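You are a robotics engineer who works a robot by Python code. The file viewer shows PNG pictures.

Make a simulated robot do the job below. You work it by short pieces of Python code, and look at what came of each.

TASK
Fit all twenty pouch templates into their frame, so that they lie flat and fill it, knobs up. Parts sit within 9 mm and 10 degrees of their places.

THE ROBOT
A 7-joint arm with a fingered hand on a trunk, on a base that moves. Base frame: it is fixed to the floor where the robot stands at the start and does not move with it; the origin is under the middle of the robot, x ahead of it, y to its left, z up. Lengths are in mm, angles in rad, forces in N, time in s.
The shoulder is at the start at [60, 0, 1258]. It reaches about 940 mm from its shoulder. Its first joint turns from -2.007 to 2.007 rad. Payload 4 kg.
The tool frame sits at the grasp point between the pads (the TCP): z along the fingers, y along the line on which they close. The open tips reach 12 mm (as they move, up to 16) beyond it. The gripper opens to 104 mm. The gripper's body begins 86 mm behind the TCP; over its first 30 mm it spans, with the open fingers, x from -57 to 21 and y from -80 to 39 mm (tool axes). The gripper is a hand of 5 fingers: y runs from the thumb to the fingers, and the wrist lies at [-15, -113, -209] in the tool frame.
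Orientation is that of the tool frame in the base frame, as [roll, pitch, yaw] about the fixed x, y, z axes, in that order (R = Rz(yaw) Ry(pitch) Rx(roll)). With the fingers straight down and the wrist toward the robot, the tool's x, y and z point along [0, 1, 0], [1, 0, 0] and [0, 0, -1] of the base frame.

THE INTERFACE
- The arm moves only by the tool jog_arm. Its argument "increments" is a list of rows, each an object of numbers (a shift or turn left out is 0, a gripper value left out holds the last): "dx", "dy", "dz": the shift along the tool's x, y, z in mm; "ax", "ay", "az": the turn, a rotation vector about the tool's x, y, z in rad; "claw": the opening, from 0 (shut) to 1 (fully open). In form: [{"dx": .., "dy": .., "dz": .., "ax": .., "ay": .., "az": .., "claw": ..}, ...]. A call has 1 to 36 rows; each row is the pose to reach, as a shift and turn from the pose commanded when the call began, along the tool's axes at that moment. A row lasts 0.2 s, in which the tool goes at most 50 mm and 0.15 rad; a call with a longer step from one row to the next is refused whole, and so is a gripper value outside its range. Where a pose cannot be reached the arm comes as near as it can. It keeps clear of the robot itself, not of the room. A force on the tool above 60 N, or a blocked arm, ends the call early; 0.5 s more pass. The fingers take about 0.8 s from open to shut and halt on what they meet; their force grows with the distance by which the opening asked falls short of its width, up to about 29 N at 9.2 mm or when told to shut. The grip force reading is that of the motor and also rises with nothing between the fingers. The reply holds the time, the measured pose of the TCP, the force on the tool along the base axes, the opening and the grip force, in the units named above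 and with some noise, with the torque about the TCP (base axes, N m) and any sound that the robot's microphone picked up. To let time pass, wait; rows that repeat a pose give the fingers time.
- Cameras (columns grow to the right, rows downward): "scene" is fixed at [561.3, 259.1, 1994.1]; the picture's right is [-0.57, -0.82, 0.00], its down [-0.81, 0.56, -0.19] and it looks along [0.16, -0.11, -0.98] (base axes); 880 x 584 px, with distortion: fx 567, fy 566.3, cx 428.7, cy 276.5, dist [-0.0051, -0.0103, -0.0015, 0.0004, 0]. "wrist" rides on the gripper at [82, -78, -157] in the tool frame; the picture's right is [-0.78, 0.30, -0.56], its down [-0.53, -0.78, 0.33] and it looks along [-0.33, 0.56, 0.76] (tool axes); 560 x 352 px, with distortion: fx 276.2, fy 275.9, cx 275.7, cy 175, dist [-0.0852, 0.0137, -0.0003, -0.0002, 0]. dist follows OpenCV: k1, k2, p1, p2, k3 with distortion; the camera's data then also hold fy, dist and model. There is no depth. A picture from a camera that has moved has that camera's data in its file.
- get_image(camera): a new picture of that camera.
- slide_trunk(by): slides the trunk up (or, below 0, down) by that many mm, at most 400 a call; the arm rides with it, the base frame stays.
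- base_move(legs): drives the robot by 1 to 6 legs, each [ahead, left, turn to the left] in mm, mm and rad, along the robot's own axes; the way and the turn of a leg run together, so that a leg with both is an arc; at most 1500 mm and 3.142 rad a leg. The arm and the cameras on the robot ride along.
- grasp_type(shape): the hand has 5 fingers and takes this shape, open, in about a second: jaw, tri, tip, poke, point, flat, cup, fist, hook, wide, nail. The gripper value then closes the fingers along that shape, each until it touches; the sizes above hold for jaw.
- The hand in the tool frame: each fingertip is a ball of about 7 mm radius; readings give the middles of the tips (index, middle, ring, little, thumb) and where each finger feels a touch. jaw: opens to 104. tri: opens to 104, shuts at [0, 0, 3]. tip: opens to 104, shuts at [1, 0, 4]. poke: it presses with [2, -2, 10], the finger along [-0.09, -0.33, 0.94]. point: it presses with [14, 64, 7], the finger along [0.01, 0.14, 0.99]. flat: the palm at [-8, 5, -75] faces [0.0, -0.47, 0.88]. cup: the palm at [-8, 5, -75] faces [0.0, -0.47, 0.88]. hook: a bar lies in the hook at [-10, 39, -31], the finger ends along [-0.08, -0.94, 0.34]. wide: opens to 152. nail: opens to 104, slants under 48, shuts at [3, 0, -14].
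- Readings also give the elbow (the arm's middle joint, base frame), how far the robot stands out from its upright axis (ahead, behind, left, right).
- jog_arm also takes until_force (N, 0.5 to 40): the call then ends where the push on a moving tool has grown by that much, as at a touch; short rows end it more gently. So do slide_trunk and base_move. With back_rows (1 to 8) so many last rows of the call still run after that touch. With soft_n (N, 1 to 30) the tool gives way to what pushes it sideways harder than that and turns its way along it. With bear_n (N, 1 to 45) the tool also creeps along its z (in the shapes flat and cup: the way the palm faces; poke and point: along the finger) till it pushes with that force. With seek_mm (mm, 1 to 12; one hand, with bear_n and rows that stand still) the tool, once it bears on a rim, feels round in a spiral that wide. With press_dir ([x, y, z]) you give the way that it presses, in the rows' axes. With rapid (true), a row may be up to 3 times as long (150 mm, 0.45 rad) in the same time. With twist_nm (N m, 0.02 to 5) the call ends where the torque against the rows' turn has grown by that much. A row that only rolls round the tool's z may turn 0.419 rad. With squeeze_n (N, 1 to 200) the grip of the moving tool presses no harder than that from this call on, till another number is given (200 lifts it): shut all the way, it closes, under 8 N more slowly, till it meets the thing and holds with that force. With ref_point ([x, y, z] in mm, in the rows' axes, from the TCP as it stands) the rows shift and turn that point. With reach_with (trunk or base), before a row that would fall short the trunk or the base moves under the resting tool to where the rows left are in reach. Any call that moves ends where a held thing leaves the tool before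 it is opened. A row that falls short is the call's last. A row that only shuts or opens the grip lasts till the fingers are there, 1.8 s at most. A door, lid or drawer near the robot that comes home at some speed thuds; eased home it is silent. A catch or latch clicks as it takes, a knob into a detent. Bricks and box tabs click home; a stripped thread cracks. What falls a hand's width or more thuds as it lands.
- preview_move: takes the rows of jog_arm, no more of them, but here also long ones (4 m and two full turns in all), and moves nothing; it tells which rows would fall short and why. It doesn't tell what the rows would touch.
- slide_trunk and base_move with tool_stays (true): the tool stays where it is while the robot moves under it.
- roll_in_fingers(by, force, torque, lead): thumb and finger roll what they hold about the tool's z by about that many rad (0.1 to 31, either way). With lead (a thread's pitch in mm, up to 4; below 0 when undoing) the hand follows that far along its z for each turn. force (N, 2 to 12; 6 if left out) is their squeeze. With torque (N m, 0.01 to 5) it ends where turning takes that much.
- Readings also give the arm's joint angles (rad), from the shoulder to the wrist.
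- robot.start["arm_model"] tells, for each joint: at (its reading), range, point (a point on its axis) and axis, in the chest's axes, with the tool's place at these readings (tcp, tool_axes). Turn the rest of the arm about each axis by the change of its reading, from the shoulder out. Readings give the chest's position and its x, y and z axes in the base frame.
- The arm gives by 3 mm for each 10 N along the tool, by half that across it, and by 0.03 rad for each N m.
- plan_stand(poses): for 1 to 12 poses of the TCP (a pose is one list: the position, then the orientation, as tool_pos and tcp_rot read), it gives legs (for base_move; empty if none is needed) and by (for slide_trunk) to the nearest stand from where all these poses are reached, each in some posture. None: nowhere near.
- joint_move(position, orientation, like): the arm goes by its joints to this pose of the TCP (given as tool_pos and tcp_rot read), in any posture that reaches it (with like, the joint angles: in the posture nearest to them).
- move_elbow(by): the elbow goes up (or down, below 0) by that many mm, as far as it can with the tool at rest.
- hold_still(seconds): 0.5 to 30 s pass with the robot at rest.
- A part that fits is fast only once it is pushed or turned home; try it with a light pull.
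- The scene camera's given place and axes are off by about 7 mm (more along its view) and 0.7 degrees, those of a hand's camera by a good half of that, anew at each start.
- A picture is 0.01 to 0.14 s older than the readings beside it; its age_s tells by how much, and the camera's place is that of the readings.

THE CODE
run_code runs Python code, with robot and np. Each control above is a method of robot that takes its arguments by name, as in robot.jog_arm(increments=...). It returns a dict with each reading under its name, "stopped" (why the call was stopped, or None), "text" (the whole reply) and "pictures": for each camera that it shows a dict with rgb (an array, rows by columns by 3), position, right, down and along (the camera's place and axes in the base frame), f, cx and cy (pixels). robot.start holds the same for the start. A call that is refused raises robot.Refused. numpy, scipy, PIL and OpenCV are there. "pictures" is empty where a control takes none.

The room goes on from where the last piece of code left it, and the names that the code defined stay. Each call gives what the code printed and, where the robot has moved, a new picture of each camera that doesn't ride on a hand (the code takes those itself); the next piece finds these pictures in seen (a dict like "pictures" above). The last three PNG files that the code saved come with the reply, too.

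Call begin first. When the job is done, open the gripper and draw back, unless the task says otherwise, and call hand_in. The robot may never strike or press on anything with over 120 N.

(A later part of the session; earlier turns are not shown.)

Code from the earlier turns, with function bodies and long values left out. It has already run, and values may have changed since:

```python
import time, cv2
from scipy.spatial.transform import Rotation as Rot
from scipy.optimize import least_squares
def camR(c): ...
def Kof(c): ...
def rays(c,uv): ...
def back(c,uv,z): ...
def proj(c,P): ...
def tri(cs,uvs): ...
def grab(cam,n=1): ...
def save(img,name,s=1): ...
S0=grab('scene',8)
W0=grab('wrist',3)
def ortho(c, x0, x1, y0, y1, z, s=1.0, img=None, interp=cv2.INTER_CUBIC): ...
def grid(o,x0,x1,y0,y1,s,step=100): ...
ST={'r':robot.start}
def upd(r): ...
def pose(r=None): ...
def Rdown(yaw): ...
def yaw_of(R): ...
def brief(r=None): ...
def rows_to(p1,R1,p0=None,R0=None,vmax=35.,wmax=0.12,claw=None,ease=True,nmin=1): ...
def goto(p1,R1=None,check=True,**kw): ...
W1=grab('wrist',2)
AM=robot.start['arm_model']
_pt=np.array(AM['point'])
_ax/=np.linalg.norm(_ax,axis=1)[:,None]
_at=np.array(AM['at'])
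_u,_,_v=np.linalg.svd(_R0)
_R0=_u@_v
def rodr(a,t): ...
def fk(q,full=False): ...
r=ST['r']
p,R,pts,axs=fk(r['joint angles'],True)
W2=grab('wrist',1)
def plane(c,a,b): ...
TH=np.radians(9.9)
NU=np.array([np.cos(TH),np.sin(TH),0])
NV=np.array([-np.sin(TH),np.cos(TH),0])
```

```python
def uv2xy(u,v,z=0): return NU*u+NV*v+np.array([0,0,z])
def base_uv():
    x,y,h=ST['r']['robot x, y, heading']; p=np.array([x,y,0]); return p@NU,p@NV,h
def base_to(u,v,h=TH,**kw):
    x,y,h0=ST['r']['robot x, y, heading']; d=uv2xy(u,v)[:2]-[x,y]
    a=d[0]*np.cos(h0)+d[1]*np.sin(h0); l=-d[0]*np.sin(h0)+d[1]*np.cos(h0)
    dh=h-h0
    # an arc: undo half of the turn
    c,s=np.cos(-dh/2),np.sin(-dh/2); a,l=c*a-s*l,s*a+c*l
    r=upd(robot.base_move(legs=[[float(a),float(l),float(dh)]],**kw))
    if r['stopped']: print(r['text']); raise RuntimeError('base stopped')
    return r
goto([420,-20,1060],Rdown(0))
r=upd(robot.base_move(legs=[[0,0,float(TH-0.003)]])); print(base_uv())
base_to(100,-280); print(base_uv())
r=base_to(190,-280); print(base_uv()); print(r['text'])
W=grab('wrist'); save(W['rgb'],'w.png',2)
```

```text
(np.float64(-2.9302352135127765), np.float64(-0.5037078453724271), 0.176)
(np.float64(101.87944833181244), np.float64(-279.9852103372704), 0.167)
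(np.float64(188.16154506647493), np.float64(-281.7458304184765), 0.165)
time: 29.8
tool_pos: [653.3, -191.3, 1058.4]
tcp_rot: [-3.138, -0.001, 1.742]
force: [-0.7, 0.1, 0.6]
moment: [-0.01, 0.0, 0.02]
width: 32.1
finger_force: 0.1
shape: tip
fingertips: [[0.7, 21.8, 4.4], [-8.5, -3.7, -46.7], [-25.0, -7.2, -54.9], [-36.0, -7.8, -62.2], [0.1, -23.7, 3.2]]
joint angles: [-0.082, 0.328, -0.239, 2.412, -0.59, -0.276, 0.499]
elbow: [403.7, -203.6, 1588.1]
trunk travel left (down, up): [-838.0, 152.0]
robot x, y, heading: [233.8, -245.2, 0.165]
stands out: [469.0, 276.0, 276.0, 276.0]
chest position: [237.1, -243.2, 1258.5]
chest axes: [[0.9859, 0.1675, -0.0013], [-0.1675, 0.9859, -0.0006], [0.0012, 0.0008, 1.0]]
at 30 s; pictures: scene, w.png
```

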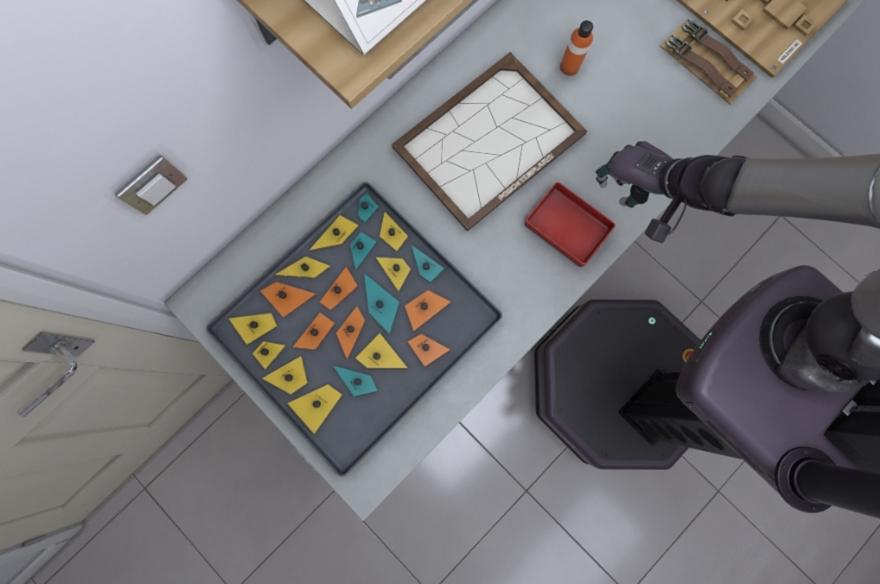

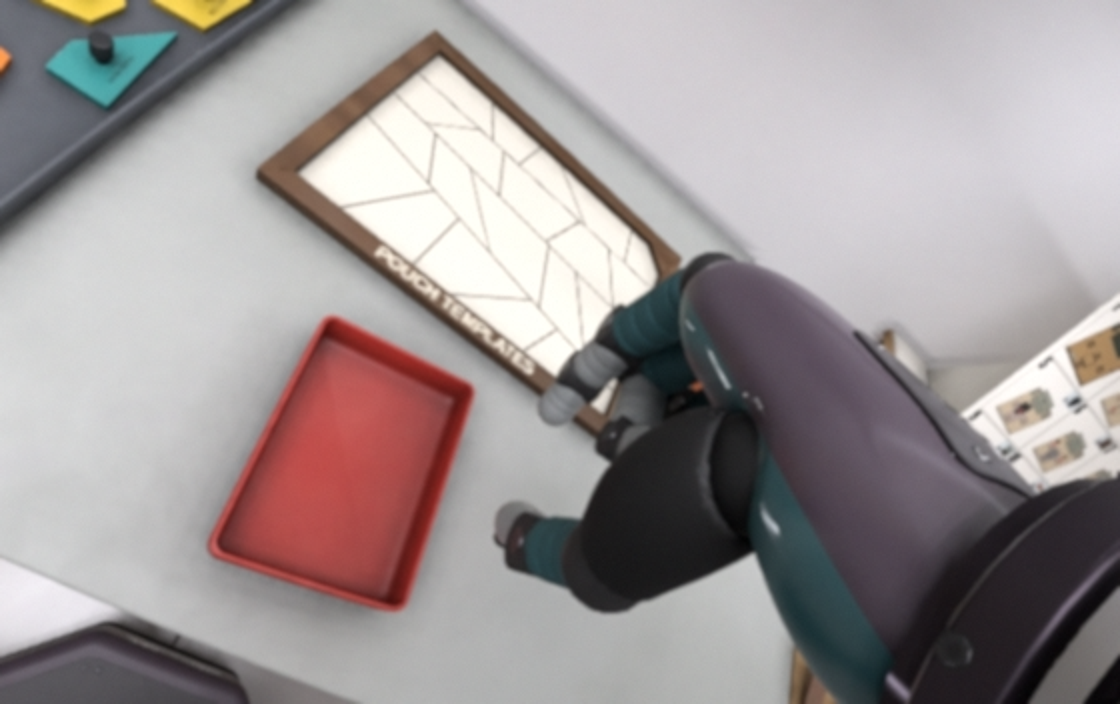

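```python
r=upd(robot.slide_trunk(by=-90,tool_stays=True)); brief(); print(r['chest position'],r['joint angles'])
CAM_T=np.array([82,-78,-157.])
def look_pose(tx,ty,yaw,z,ahead=0.35,side=0.0):
    R=Rdown(yaw); h=z+157-865
    cam=np.array([tx,ty,z+157])-R[:,1]*ahead*h+R[:,0]*side*h
    return cam-R@CAM_T,R
VIEWS=[]
def view(tag,n=3):
    c=grab('wrist',n); c['tag']=tag; c['tcp']=pose(); c['q']=ST['r']['joint angles']; c['base']=base_uv(); VIEWS.append(c); return c
def reach_ok(p,R):
    t=robot.preview_move(increments=rows_to(p,R))['text']; 
    if not t.startswith('every row'): print(t)
    return t.startswith('every row')
for (tx,ty,yaw,z) in [(915,-142,10,1030),(915,-142,-35,1020),(915,-142,50,1030)]:
    p,R=look_pose(tx,ty,np.radians(yaw),z); print(p)
    if reach_ok(p,R):
        goto(p,R); brief(); print(ST['r']['joint angles']); c=view('frame'); save(c['rgb'],'w%d.png'%len(VIEWS),2)
```

```text
t 31.5 p [ 653.3 -191.3 1058.9] yaw 9.81 zax [   -3.4    -1.6 -1000. ] F [0.4, -0.3, -0.4] w 32.1 ff 0.1 stop None
[236.5, -241.3, 1213.3] [0.278, 0.154, 0.143, 2.393, -1.04, -0.077, 0.915]
[ 895.07 -228.78 1030.  ]
t 34.0 p [ 894.5 -229.9 1030. ] yaw 9.92 zax [   -6.8     0.8 -1000. ] F [-0.5, -0.3, 0.0] w 32.1 ff 0.1 stop None
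[0.731, 0.866, 0.738, 1.583, -1.058, 0.358, 0.543]
[ 842.41 -191.27 1020.  ]
t 36.2 p [ 842.6 -190.1 1019.5] yaw -34.71 zax [    6.1     0.7 -1000. ] F [0.3, 0.9, -0.5] w 32.1 ff 0.0 stop None
[0.12, 0.679, 0.211, 1.733, -1.237, 0.607, 1.806]
[ 955.51 -221.29 1030.  ]
t 40.2 p [ 954.7 -220.8 1029.5] yaw 49.80 zax [   -1.9     0.8 -1000. ] F [0.7, 0.4, 0.1] w 32.1 ff 0.0 stop None
[0.815, 1.354, 1.278, 1.065, -0.846, 0.885, -0.672]
at 40 s; pictures: scene, w1.png, w2.png, w3.png
```

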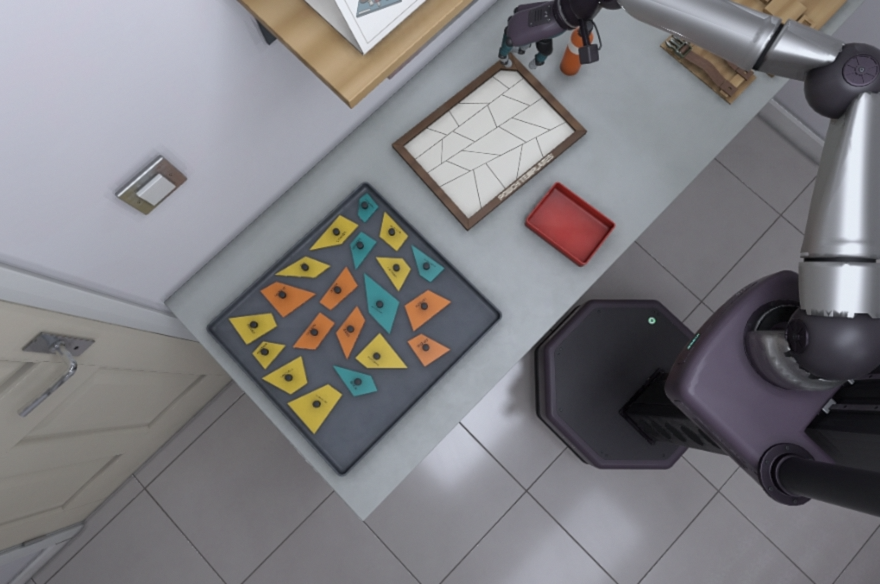

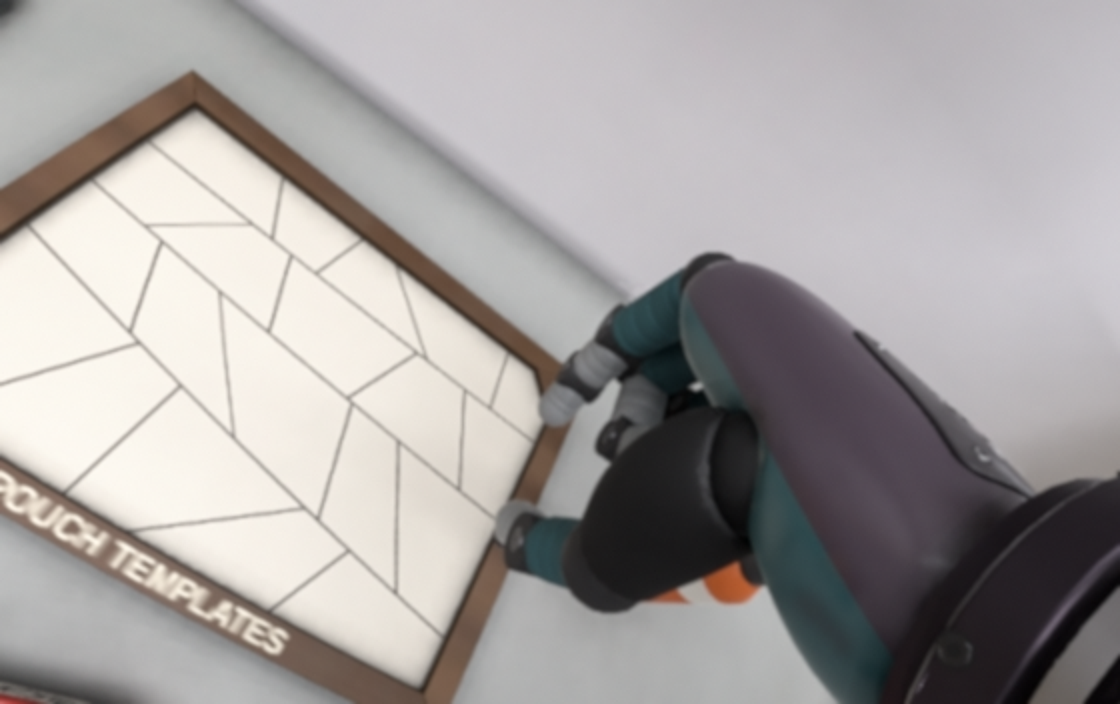

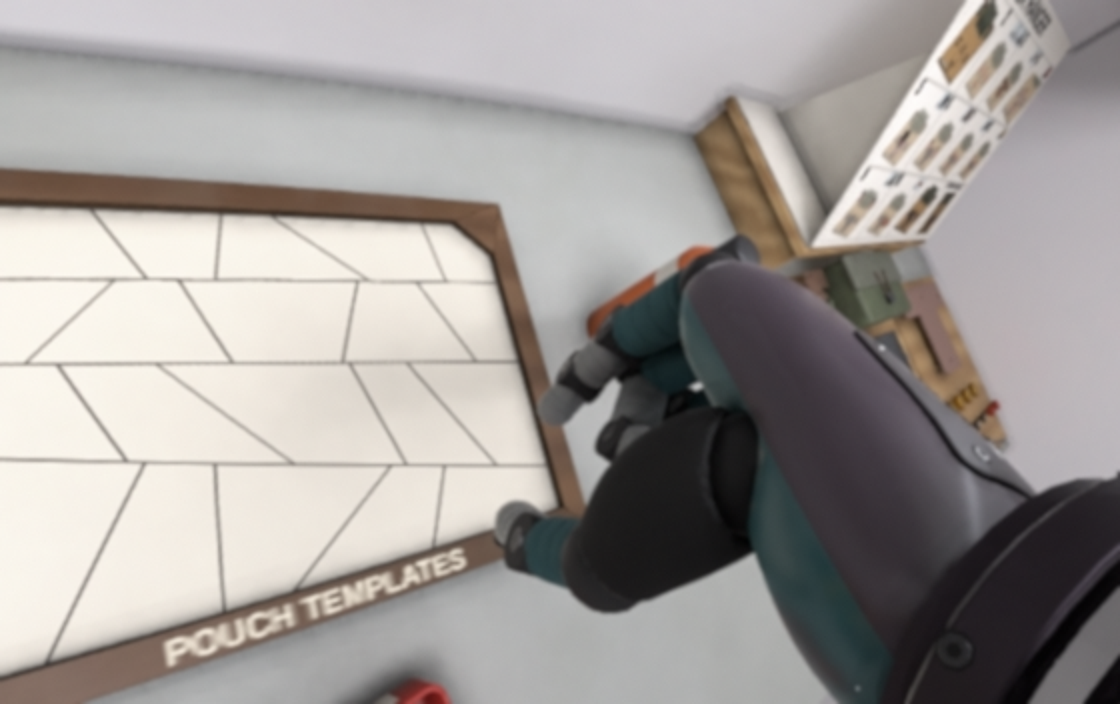

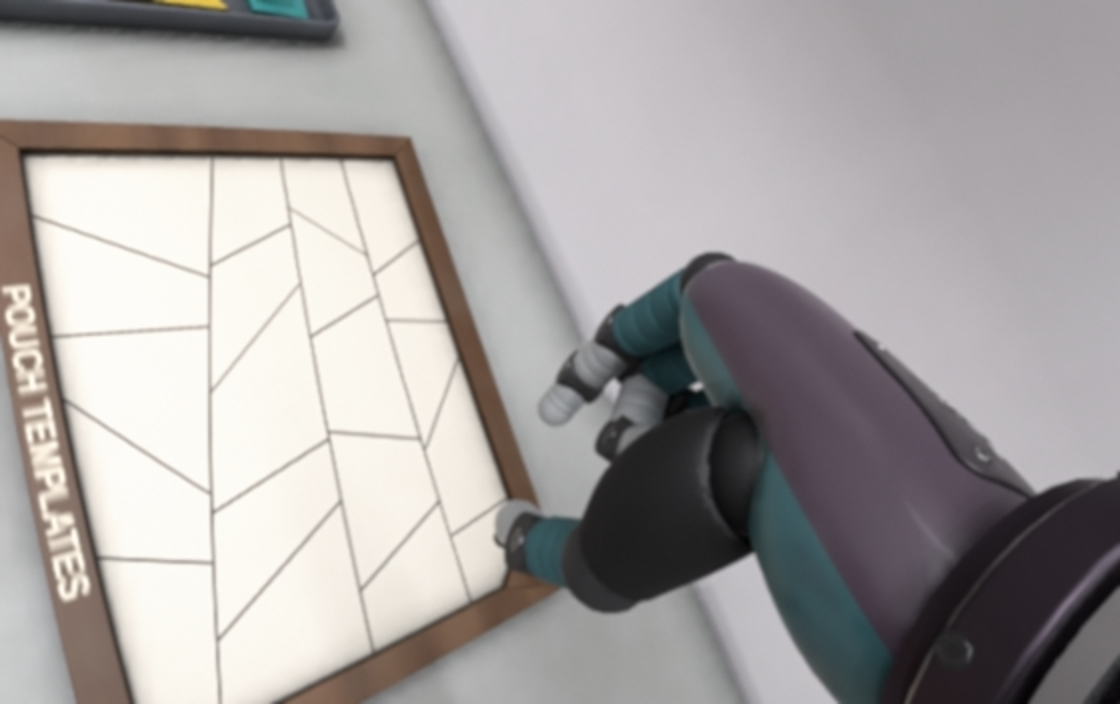

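```python
print(ST['r']['elbow'],ST['r']['chest position'])
def Rt(yaw,pitch=0,roll=0): return Rdown(np.radians(yaw))@Rot.from_euler('xy',[pitch,roll]).as_matrix()
L=[([900,-120,960],Rt(60)),([850,-100,930],Rt(30)),([830,-60,1000],Rt(0)),([900,-180,930],Rt(0)),([880,-120,950],Rt(-40)),([860,-60,1000],Rt(-70)),([880,-200,960],Rt(-20)),([820,-170,1020],Rt(10,0.3,0.2))]
for p,R in L:
    p=np.array(p,float)
    if reach_ok(p,R):
        goto(p,R); print(ST['r']['joint angles'],ST['r']['elbow'],ST['r']['chest position'][2]); c=view('frame')
def sheet(imgs,nc=3):
    h,w=imgs[0].shape[:2]; n=len(imgs); nr=-(-n//nc); o=np.zeros((nr*h,nc*w,3),np.float32)
    for i,im in enumerate(imgs): o[i//nc*h:i//nc*h+h,i%nc*w:i%nc*w+w]=im
    return o
save(sheet([v['rgb'] for v in VIEWS[3:]]),'a.png')
```

```text
[567.2, -436.3, 1290.8] [238.4, -243.3, 1215.0]
[0.75, 1.415, 1.223, 1.272, -0.932, 0.726, -0.628] [584.4, -419.8, 1272.6] 1215.0
[0.307, 0.941, 0.372, 1.66, -1.11, -0.014, 0.581] [573.9, -272.8, 1418.8] 1213.9
[-0.412, 0.721, -0.29, 1.754, -0.564, 0.101, 0.962] [488.7, -106.5, 1477.5] 1213.0
[0.033, 0.939, -0.086, 1.56, -0.658, -0.002, 0.764] [573.5, -195.4, 1419.6] 1213.0
[-0.52, 1.025, -0.539, 1.461, -0.281, 0.456, 1.388] [524.9, -41.9, 1397.9] 1213.1
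[-0.644, 1.063, -0.597, 1.197, -0.15, 1.056, 1.775] [503.6, -11.6, 1384.4] 1212.6
[-0.222, 0.873, -0.372, 1.648, -0.471, 0.112, 1.03] [543.3, -132.5, 1435.6] 1213.7
[0.646, 0.82, 0.675, 1.6, -0.412, 0.555, 0.129] [523.0, -351.9, 1452.3] 1212.7
at 59 s; pictures: scene, a.png
```

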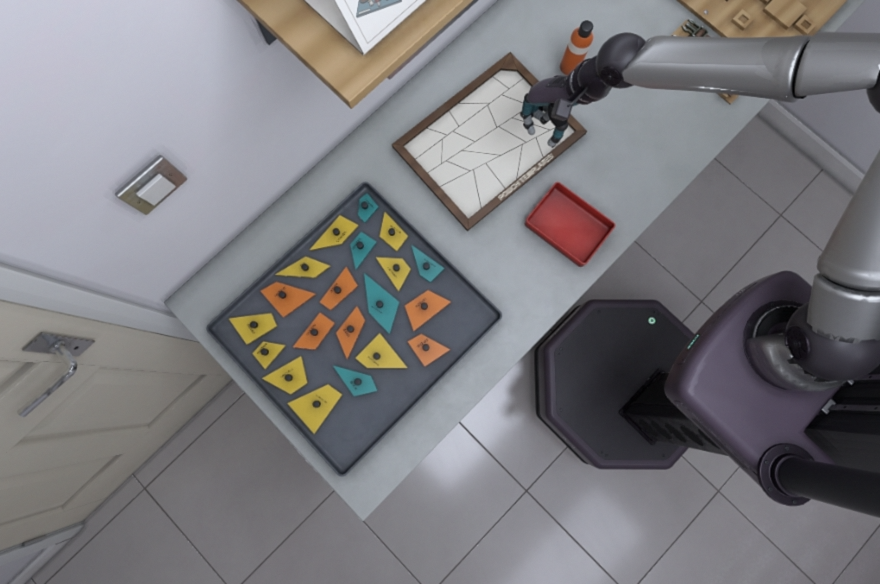

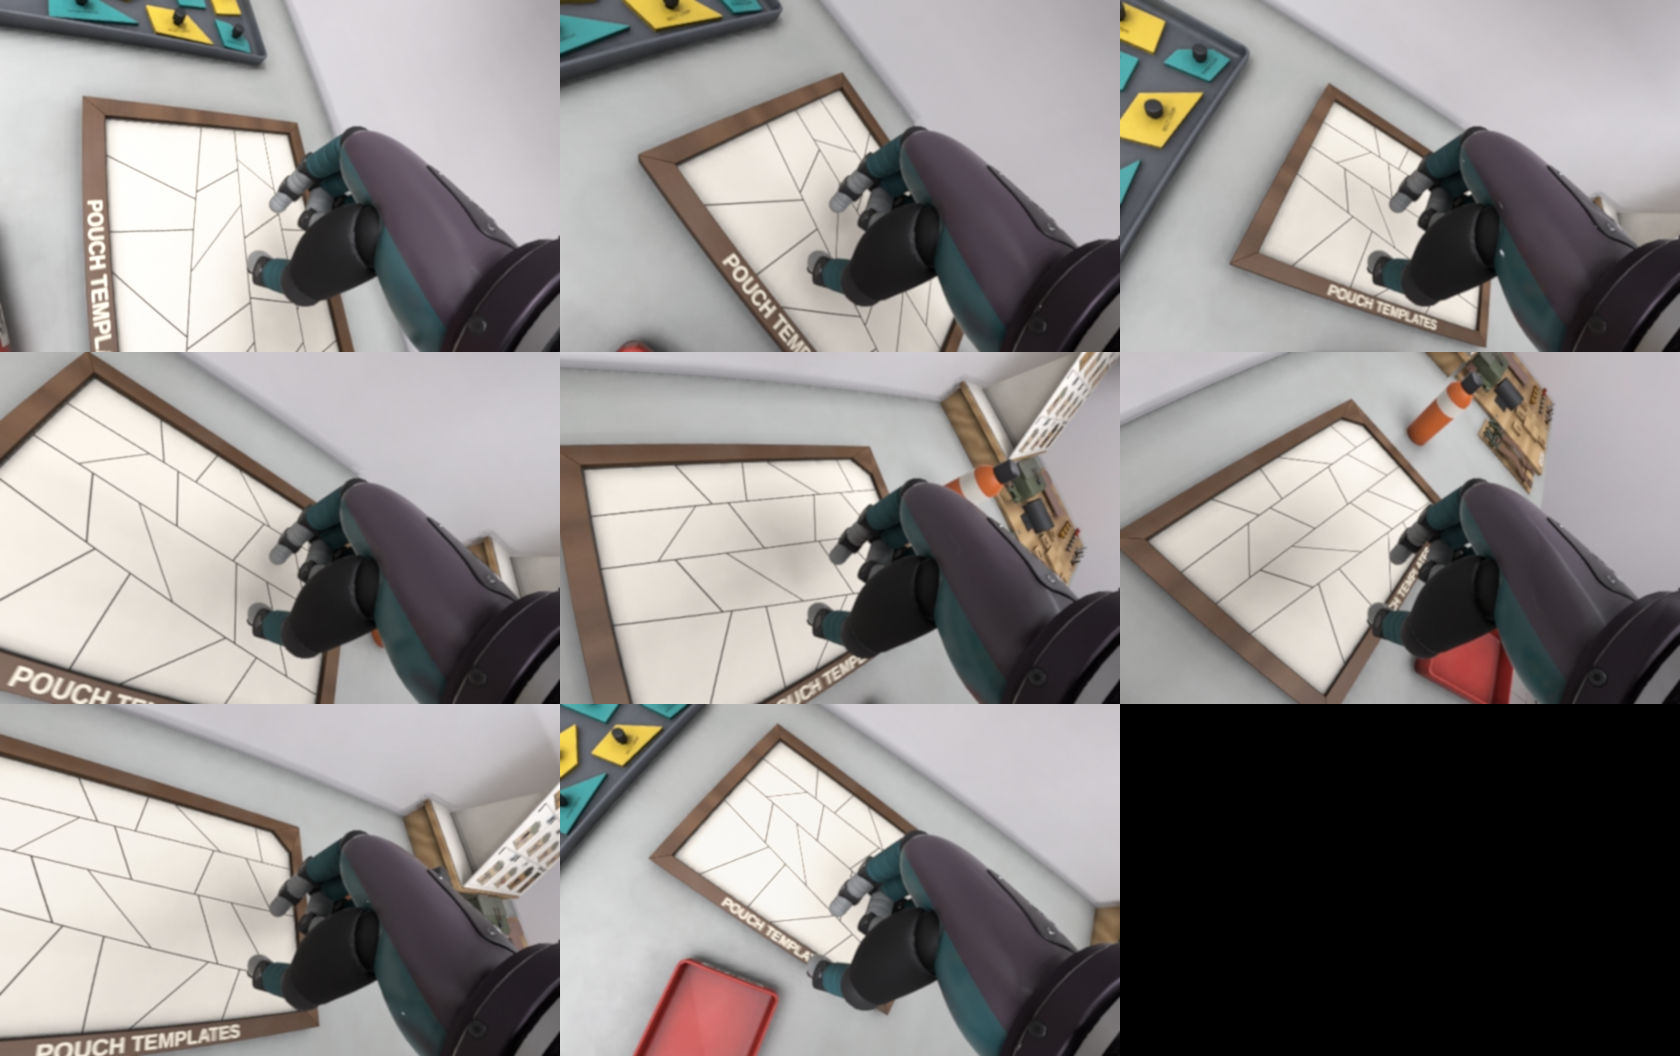

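```python
from scipy.ndimage import map_coordinates, gaussian_filter, gaussian_filter1d
def zb(pts): return (np.array(pts,float)+0.5)/6-0.5+[380,40]
LN=[((215,712),(860,232)),((290,797),(975,348)),((362,878),(1115,490)),
((283,527),(400,570)),((416,425),(474,520)),((472,380),(655,381)),((680,220),(775,291)),
((376,597),(369,742)),((440,547),(570,608)),((646,388),(703,525)),((733,327),(902,394)),
((402,724),(545,785)),((495,661),(727,691)),((713,518),(878,612)),((793,466),(1020,541)),
((560,777),(609,1005)),((636,738),(752,892)),((856,625),(820,835)),((936,583),(982,705))]
ZF=865.
LINES=np.array([back(S0,zb(l),ZF)[:,:2] for l in LN])
hm=np.zeros((352,560),np.uint8)
cv2.fillPoly(hm,[np.array([(262,200),(280,170),(300,148),(345,120),(375,122),(440,160),(520,235),(560,232),(560,352),(420,352),(375,295),(310,312),(280,300),(245,285),(242,250),(270,243),(285,235),(280,220)])],1)
HM=hm.astype(bool)
def gray(c):
    if 'g' not in c: c['g']=c['rgb'].mean(2).astype(np.float32)
    return c['g']
def samp(im,uv,order=1): return map_coordinates(im,[uv[...,1],uv[...,0]],order=order,mode='nearest')
def inside(c,uv,m=3,mask=None):
    h,w=c['rgb'].shape[:2]; ok=(uv[...,0]>m)&(uv[...,0]<w-1-m)&(uv[...,1]>m)&(uv[...,1]<h-1-m)
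    if w==560:
        M=HM if mask is None else mask
        ok&=~M[np.clip(uv[...,1].round().astype(int),0,351),np.clip(uv[...,0].round().astype(int),0,559)]
    return ok
def ridge_obs(c,lines,z,rng=3.,step=2.5,end=5.):
    g=gray(c); out=[]
    for i,(a,b) in enumerate(lines):
        Ln=np.linalg.norm(b-a); t=np.arange(end,Ln-end,step)/Ln
        P=np.c_[a+(b-a)*t[:,None],np.full(len(t),z)]
        uv=proj(c,P); d=proj(c,P+np.r_[(b-a)/Ln,0])-uv; d/=np.linalg.norm(d,axis=1)[:,None]; n=np.c_[-d[:,1],d[:,0]]
        s=np.arange(-rng-3,rng+3.01,0.25)
        G=uv[:,None]+n[:,None]*s[None,:,None]
        pr=sum(samp(g,G+d[:,None]*k) for k in(-1,0,1))/3
        ps=gaussian_filter1d(pr,2.5,axis=1,mode='nearest')
        resp=np.minimum(ps[:,:-24],ps[:,24:])-ps[:,12:-12]
        k=resp.argmax(1)+12; ar=np.arange(len(t))
        d2=gaussian_filter1d(pr,3.5,axis=1,order=2,mode='nearest')
        for j in ar:
            kk=k[j]; kk=kk-3+d2[j,kk-3:kk+4].argmax()
            if kk<=12 or kk>=len(s)-13: continue
            y0,y1,y2=d2[j,kk-1:kk+2]; den=y0-2*y1+y2
            if den>=0: continue
            off=s[kk]+0.25*np.clip(0.5*(y0-y2)/den,-1,1)
            l,r_=ps[j,kk-12],ps[j,kk+12]; con=min(l,r_)-ps[j,kk]
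            q=uv[j]+n[j]*off
            if con>6 and min(l,r_)>150 and abs(l-r_)<15 and inside(c,q[None],4)[0]: out.append((i,q[0],q[1],off))
    return np.array(out).reshape(-1,4)
def moved(c,x,frame='cam'):
    # x: shift (mm) and turn (mrad) in the camera's own axes
    R=camR(c); U,_,Vt=np.linalg.svd(R); R=U@Vt
    o=dict(c); o['position']=c['position']+R@x[:3]; R2=R@Rot.from_rotvec(np.asarray(x[3:6])*1e-3).as_matrix()
    o['right'],o['down'],o['along']=R2.T; return o
def norm_pts(c,uv):
    n=cv2.undistortPointsIter(np.asarray(uv,float).reshape(-1,1,2),Kof(c),np.asarray(c['dist'],float),None,None,(3,50,1e-9)).reshape(-1,2)
    return np.c_[n,np.ones(len(n))]
def line_res(c,A,B,npts):
    # pixel distance of normalised points from the images of 3D lines A-B
    R=camR(c); a=(A-c['position'])@R; b=(B-c['position'])@R; l=np.cross(a,b)
    return (l*npts).sum(1)/np.hypot(l[:,0],l[:,1])*c['f']
def overlay(c,polys,s=2,col=(255,0,0),img=None,closed=False):
    im=img if img is not None else cv2.resize(np.clip(c['rgb'],0,255).astype(np.uint8),None,fx=s,fy=s,interpolation=cv2.INTER_CUBIC)
    for P in polys:
        P=np.asarray(P,float)
        if closed: P=np.r_[P,P[:1]]
        Q=np.concatenate([np.linspace(P[i],P[i+1],12) for i in range(len(P)-1)])
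        q=(Q-c['position'])@camR(c)
        if (q[:,2]<10).any() or (np.hypot(q[:,0],q[:,1])>2*q[:,2]).any(): continue
        uv=(proj(c,Q)+0.5)*s-0.5
        cv2.polylines(im,[(uv*16).round().astype(np.int32)],False,col,1,cv2.LINE_AA,4)
    return im
def z3(P,z): P=np.asarray(P,float); return np.concatenate([P,np.full(P.shape[:-1]+(1,),z)],-1)
save(sheet([overlay(v,z3(LINES,ZF),1) for v in VIEWS]),'a.png')
```

```text
at 59 s; pictures: a.png
```

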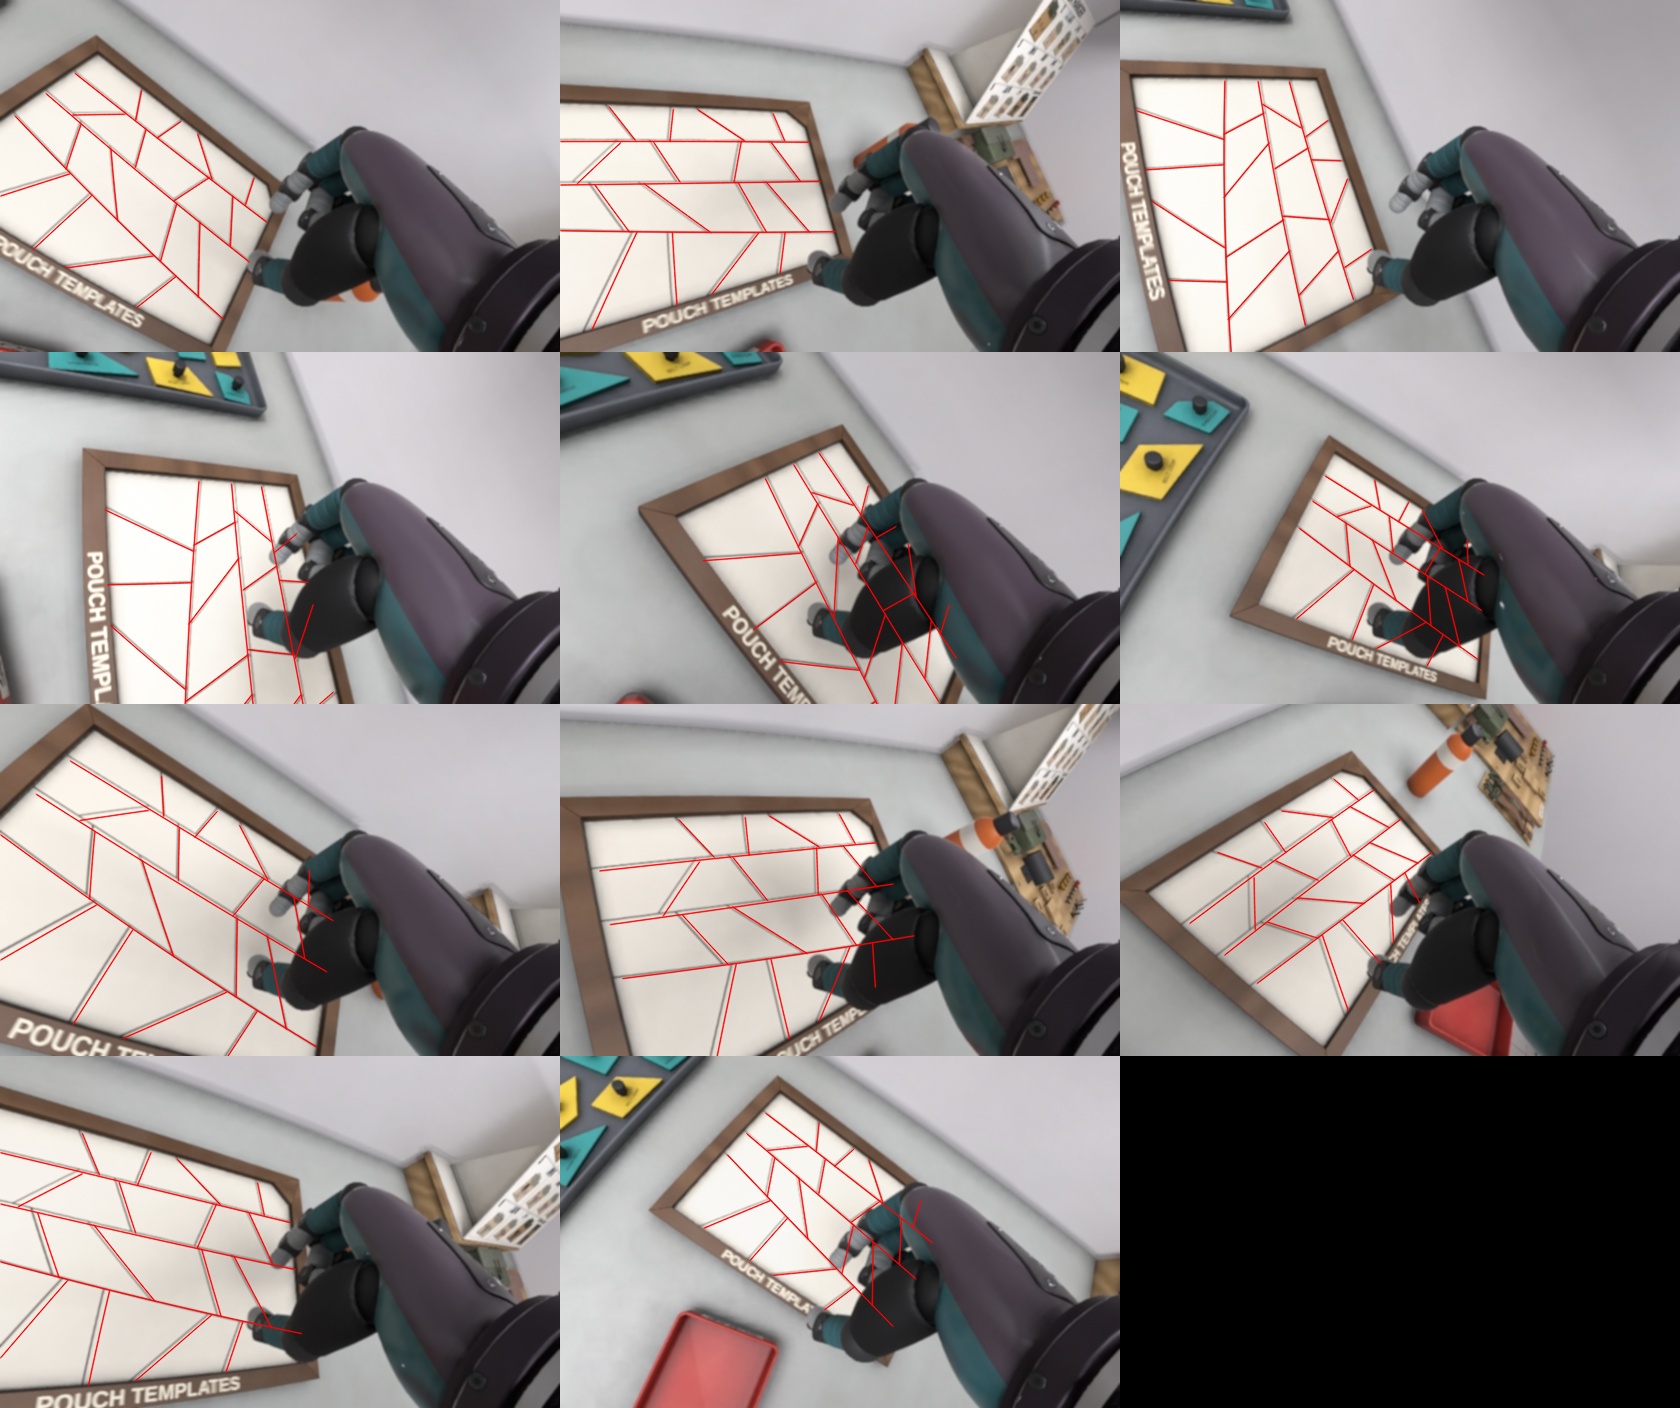

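```python
FV=[v for v in VIEWS if v['tag']=='frame']
def toolmoved(c,p,R,x):
    # pose error x (mm, mrad; base axes) about the TCP p
    dR=Rot.from_rotvec(np.asarray(x[3:6])*1e-3).as_matrix(); o=dict(c)
    o['position']=p+x[:3]+dR@(c['position']-p); o['right'],o['down'],o['along']=(dR@camR(c)).T; return o
L0=LINES.copy(); LNRM=np.array([[-(b-a)[1],(b-a)[0]]/np.linalg.norm(b-a) for a,b in L0])
nL=len(L0); nV=len(FV)
def unpack(x):
    lines=L0+x[:2*nL].reshape(nL,2,1)*LNRM[:,None,:]; k=2*nL
    z=865+x[k]; mount=x[k+1:k+7]; sc=x[k+7:k+13]; pv=x[k+13:].reshape(nV,6)
    cams=[toolmoved(moved(v,mount),*v['tcp'],pv[i]) for i,v in enumerate(FV)]+[moved(S0,sc)]
    return lines,z,mount,sc,pv,cams
x=np.zeros(2*nL+13+6*nV)
for v in FV+[S0]: gray(v)
for it,rng in enumerate([6,4,2,1.5]):
    lines,z,mount,sc,pv,cams=unpack(x)
    obs=[ridge_obs(c,lines,z,rng if c['f']<400 else 1.5,end=5 if c['f']<400 else 8) for c in cams]
    npt=[norm_pts(c,o[:,1:3]) for c,o in zip(cams,obs)]
    def res(x):
        lines,z,mount,sc,pv,cams=unpack(x); L3=z3(lines,z)
        r=[line_res(c,L3[o[:,0].astype(int),0],L3[o[:,0].astype(int),1],n)/0.4 for c,o,n in zip(cams,obs,npt)]
        r=np.concatenate(r); k=2 if it<2 else 0.8
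        r=np.sign(r)*np.sqrt(2*k*k*(np.sqrt(1+(r/k)**2)-1))
        return np.r_[r,mount/[4,4,4,7,7,7],sc/[7,7,10,12,12,12],(pv/[.5,.5,.5,1.5,1.5,1.5]).ravel()]
    s=least_squares(res,x,method='lm'); x=s.x
    lines,z,mount,sc,pv,cams=unpack(x)
    print(it,[len(o) for o in obs],'rms',np.sqrt(np.mean(s.fun**2))*0.4,'z',z,mount,sc)
print(pv)
sd=np.sqrt(np.diag(np.linalg.inv(s.jac.T@s.jac))); print(sd[2*nL:2*nL+13])
LINES=lines;ZF=z;MOUNT=mount;SCX=sc;FCAMS=cams
```

```text
0 [623, 592, 635, 386, 284, 276, 525, 435, 571, 514, 384, 589] rms 0.24885318967525438 z 870.0166778360044 [ 1.73 -1.83 -0.62  4.38  3.34 -0.41] [ 1.5   4.16 -0.77  6.47 -4.67  4.51]
1 [610, 601, 624, 376, 283, 268, 517, 439, 562, 548, 381, 580] rms 0.10942621017981607 z 870.1173204410615 [ 1.8  -1.93 -0.67  4.17  3.28 -0.38] [ 1.48  4.12 -0.74  6.5  -4.65  4.55]
2 [611, 600, 622, 376, 283, 268, 515, 439, 563, 546, 381, 581] rms 0.08349600718072554 z 870.0885127550858 [ 1.78 -1.92 -0.65  4.16  3.29 -0.32] [ 1.33  4.08 -0.63  6.47 -4.53  4.59]
3 [610, 600, 622, 376, 283, 268, 515, 439, 563, 546, 380, 582] rms 0.08344469240514948 z 870.0825307642299 [ 1.78 -1.92 -0.64  4.16  3.29 -0.32] [ 1.31  4.08 -0.62  6.47 -4.51  4.59]
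[[-0.45  0.18  0.46 -0.03  0.68  0.16]
 [ 0.38  0.14  0.22  1.51 -0.59  0.19]
 [ 0.25  0.37 -0.88 -0.27  0.12  0.35]
 [ 0.28 -0.09 -0.13 -0.46  0.02  0.05]
 [-0.71  0.62  0.5  -0.98 -0.77  0.36]
 [ 0.54 -0.32  0.18 -0.39 -0.38  2.07]
 [-0.26 -0.18 -0.88 -0.26  0.48 -1.15]
 [-0.06  0.12  0.74 -0.23  0.08 -0.23]
 [-0.04  0.15 -0.61 -0.72 -0.43 -0.  ]
 [ 0.23 -0.36  0.16 -0.6  -0.05 -0.92]
 [-0.13 -0.64  0.24  0.85 -0.32 -1.22]]
[1.63 0.9  0.6  1.17 1.3  0.93 1.7  3.13 2.72 2.89 2.31 2.49 2.12]
at 59 s; pictures: none, as the robot has not moved
```

```python
BX=(765,1055,-335,45)
save(ortho(FCAMS[2],*BX,ZF,3.5),'a.png'); save(ortho(FCAMS[8],*BX,ZF,3.5),'b.png'); save(ortho(FCAMS[0],*BX,ZF,3.5),'c.png')
print(LINES.reshape(-1,4))
```

```text
[[ 970.33   11.46  989.11 -285.49]
 [ 930.45    7.6   928.36 -292.43]
 [ 890.29    3.66  854.27 -300.49]
 [1010.98  -48.88  974.21  -74.33]
 [1015.82 -108.22  974.04 -104.86]
 [1020.16 -137.69  983.02 -191.97]
 [1026.38 -233.9   984.   -245.35]
 [ 972.13  -57.3   928.77  -24.1 ]
 [ 972.28  -89.54  926.98 -113.89]
 [ 980.89 -183.39  926.49 -168.94]
 [ 981.25 -225.19  925.62 -259.78]
 [ 925.44  -40.13  878.1   -68.02]
 [ 926.39  -81.14  870.97 -142.23]
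 [ 925.54 -175.24  863.04 -201.68]
 [ 925.58 -211.19  856.67 -261.02]
 [ 878.93  -71.63  801.94  -35.52]
 [ 874.23 -102.11  805.01 -102.29]
 [ 866.92 -190.88  811.36 -133.51]
 [ 861.68 -223.17  815.77 -208.18]]
at 59 s; pictures: a.png, b.png, c.png
```

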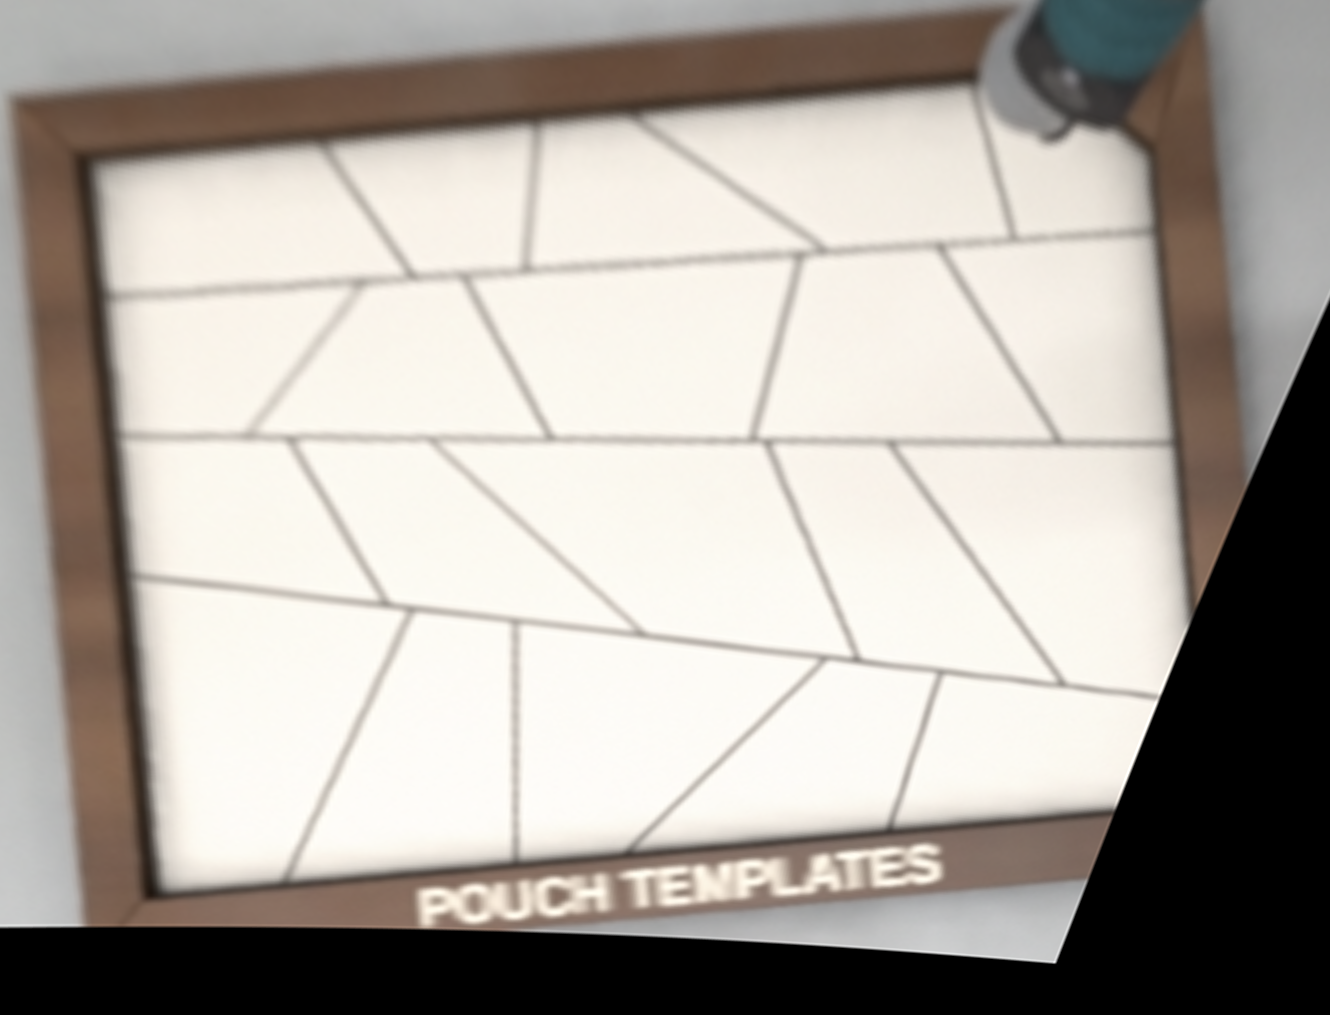

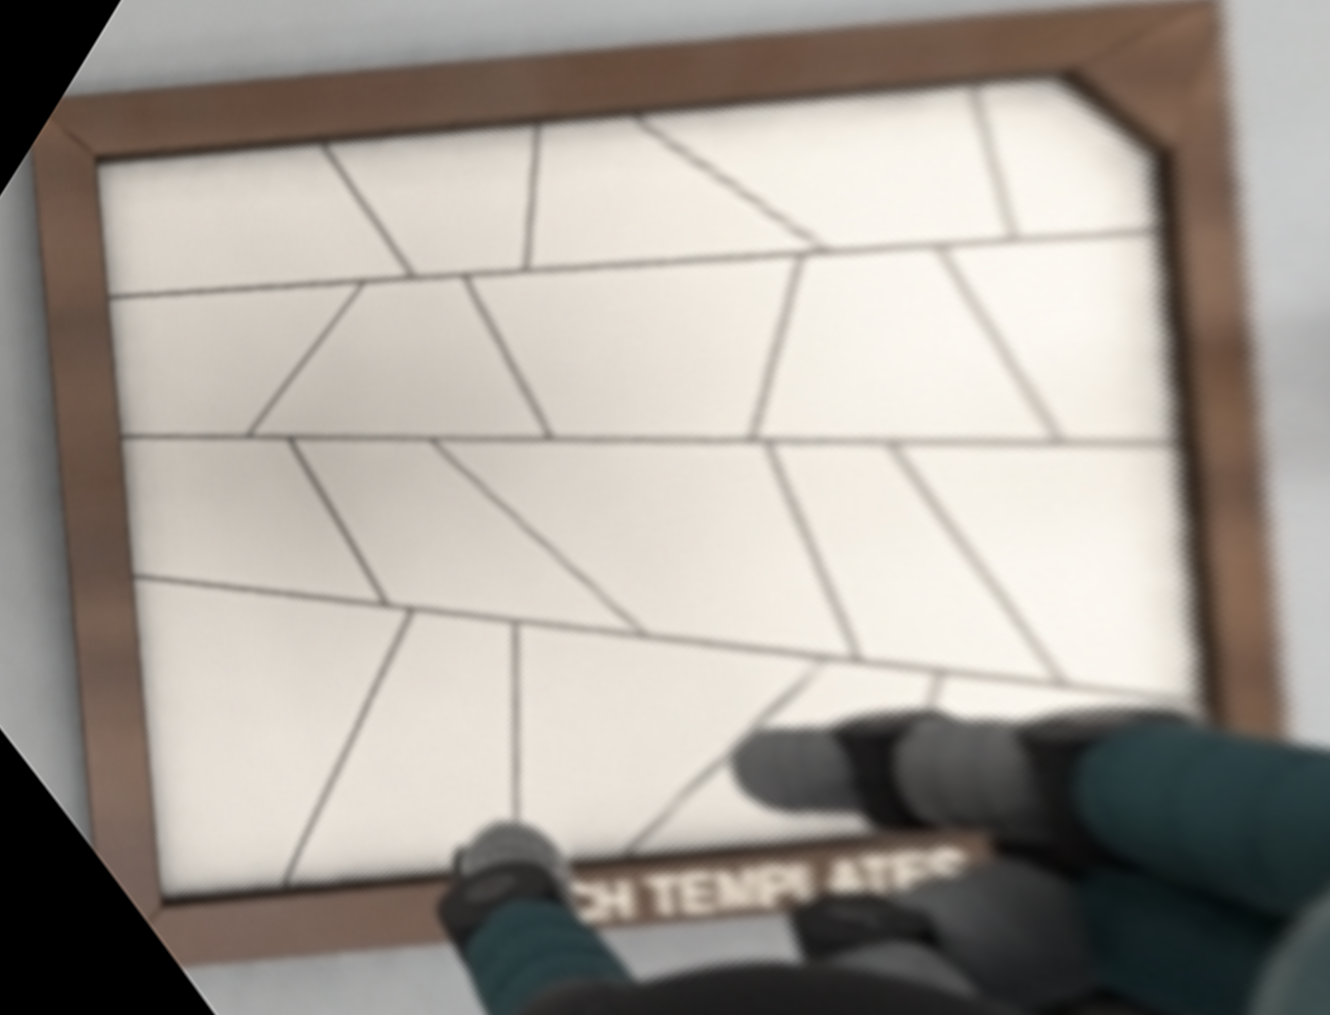

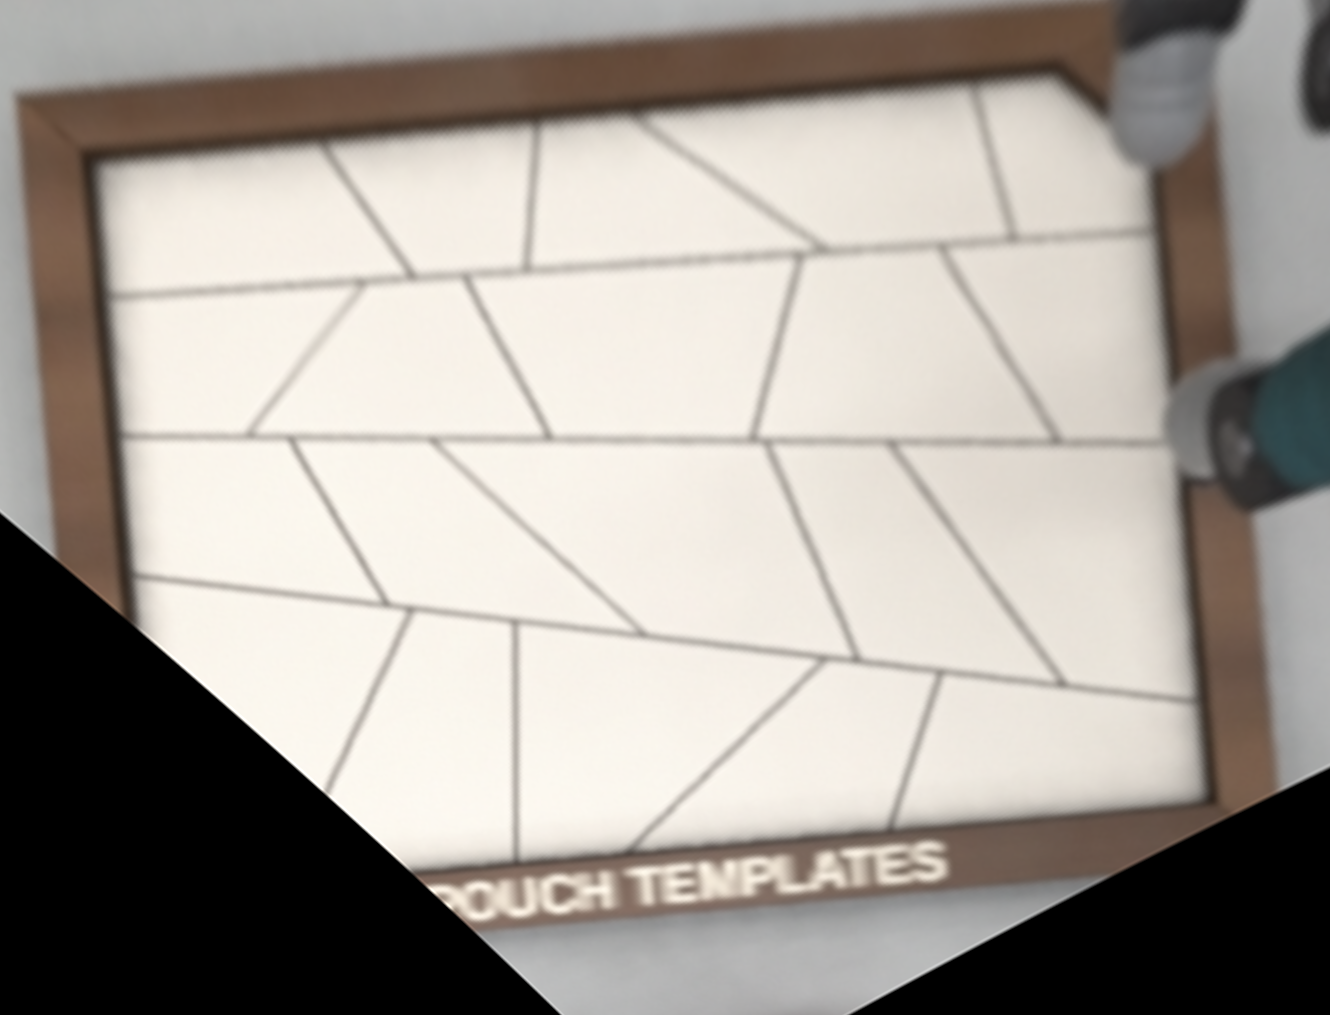

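```python
def o2xy(p,BX,s): p=np.asarray(p,float); return np.stack([BX[1]-p[...,1]/s,BX[3]-p[...,0]/s],-1)
INN=o2xy([(95,160),(1062,76),(1152,150),(1208,802),(158,893)],BX,3.5)
def prof_edge(c,a,b,z,rng=8):
    Ln=np.linalg.norm(b-a); d=(b-a)/Ln; n=np.array([-d[1],d[0]]); t=np.arange(6,Ln-6,1.); s=np.arange(-rng,rng+.01,.1)
    P=z3(a+t[:,None,None]*d+s[None,:,None]*n,z); uv=proj(c,P); ok=inside(c,uv).all(1)
    return t[ok],s,samp(gray(c),uv[ok],3)
import matplotlib; matplotlib.use('Agg'); import matplotlib.pyplot as plt
fig,ax=plt.subplots(3,2,figsize=(14,12)); ax=ax.ravel()
for e in range(5):
    a,b=INN[e],INN[(e+1)%5]; d=(b-a)/np.linalg.norm(b-a); n=np.array([-d[1],d[0]])
    for i,c in enumerate(FCAMS[:-1]):
        t,s,pr=prof_edge(c,a,b,ZF,28)
        if len(t)>10:
            sl=((c['position'][:2]-a)@n)/(c['position'][2]-ZF)
            ax[e].plot(s,pr.mean(0),label='%d: %.2f'%(i,sl))
    ax[e].legend(); ax[e].grid(); ax[e].set_title(str(e))
plt.tight_layout(); plt.savefig('a.png'); plt.close()
print(INN)
```

```text
Traceback (most recent call last):
  File "code15", line 8, in <module>
    import matplotlib; matplotlib.use('Agg'); import matplotlib.pyplot as plt
    ^^^^^^^^^^^^^^^^^
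ModuleNotFoundError: No module named 'matplotlib'
at 59 s; pictures: none, as the robot has not moved
```

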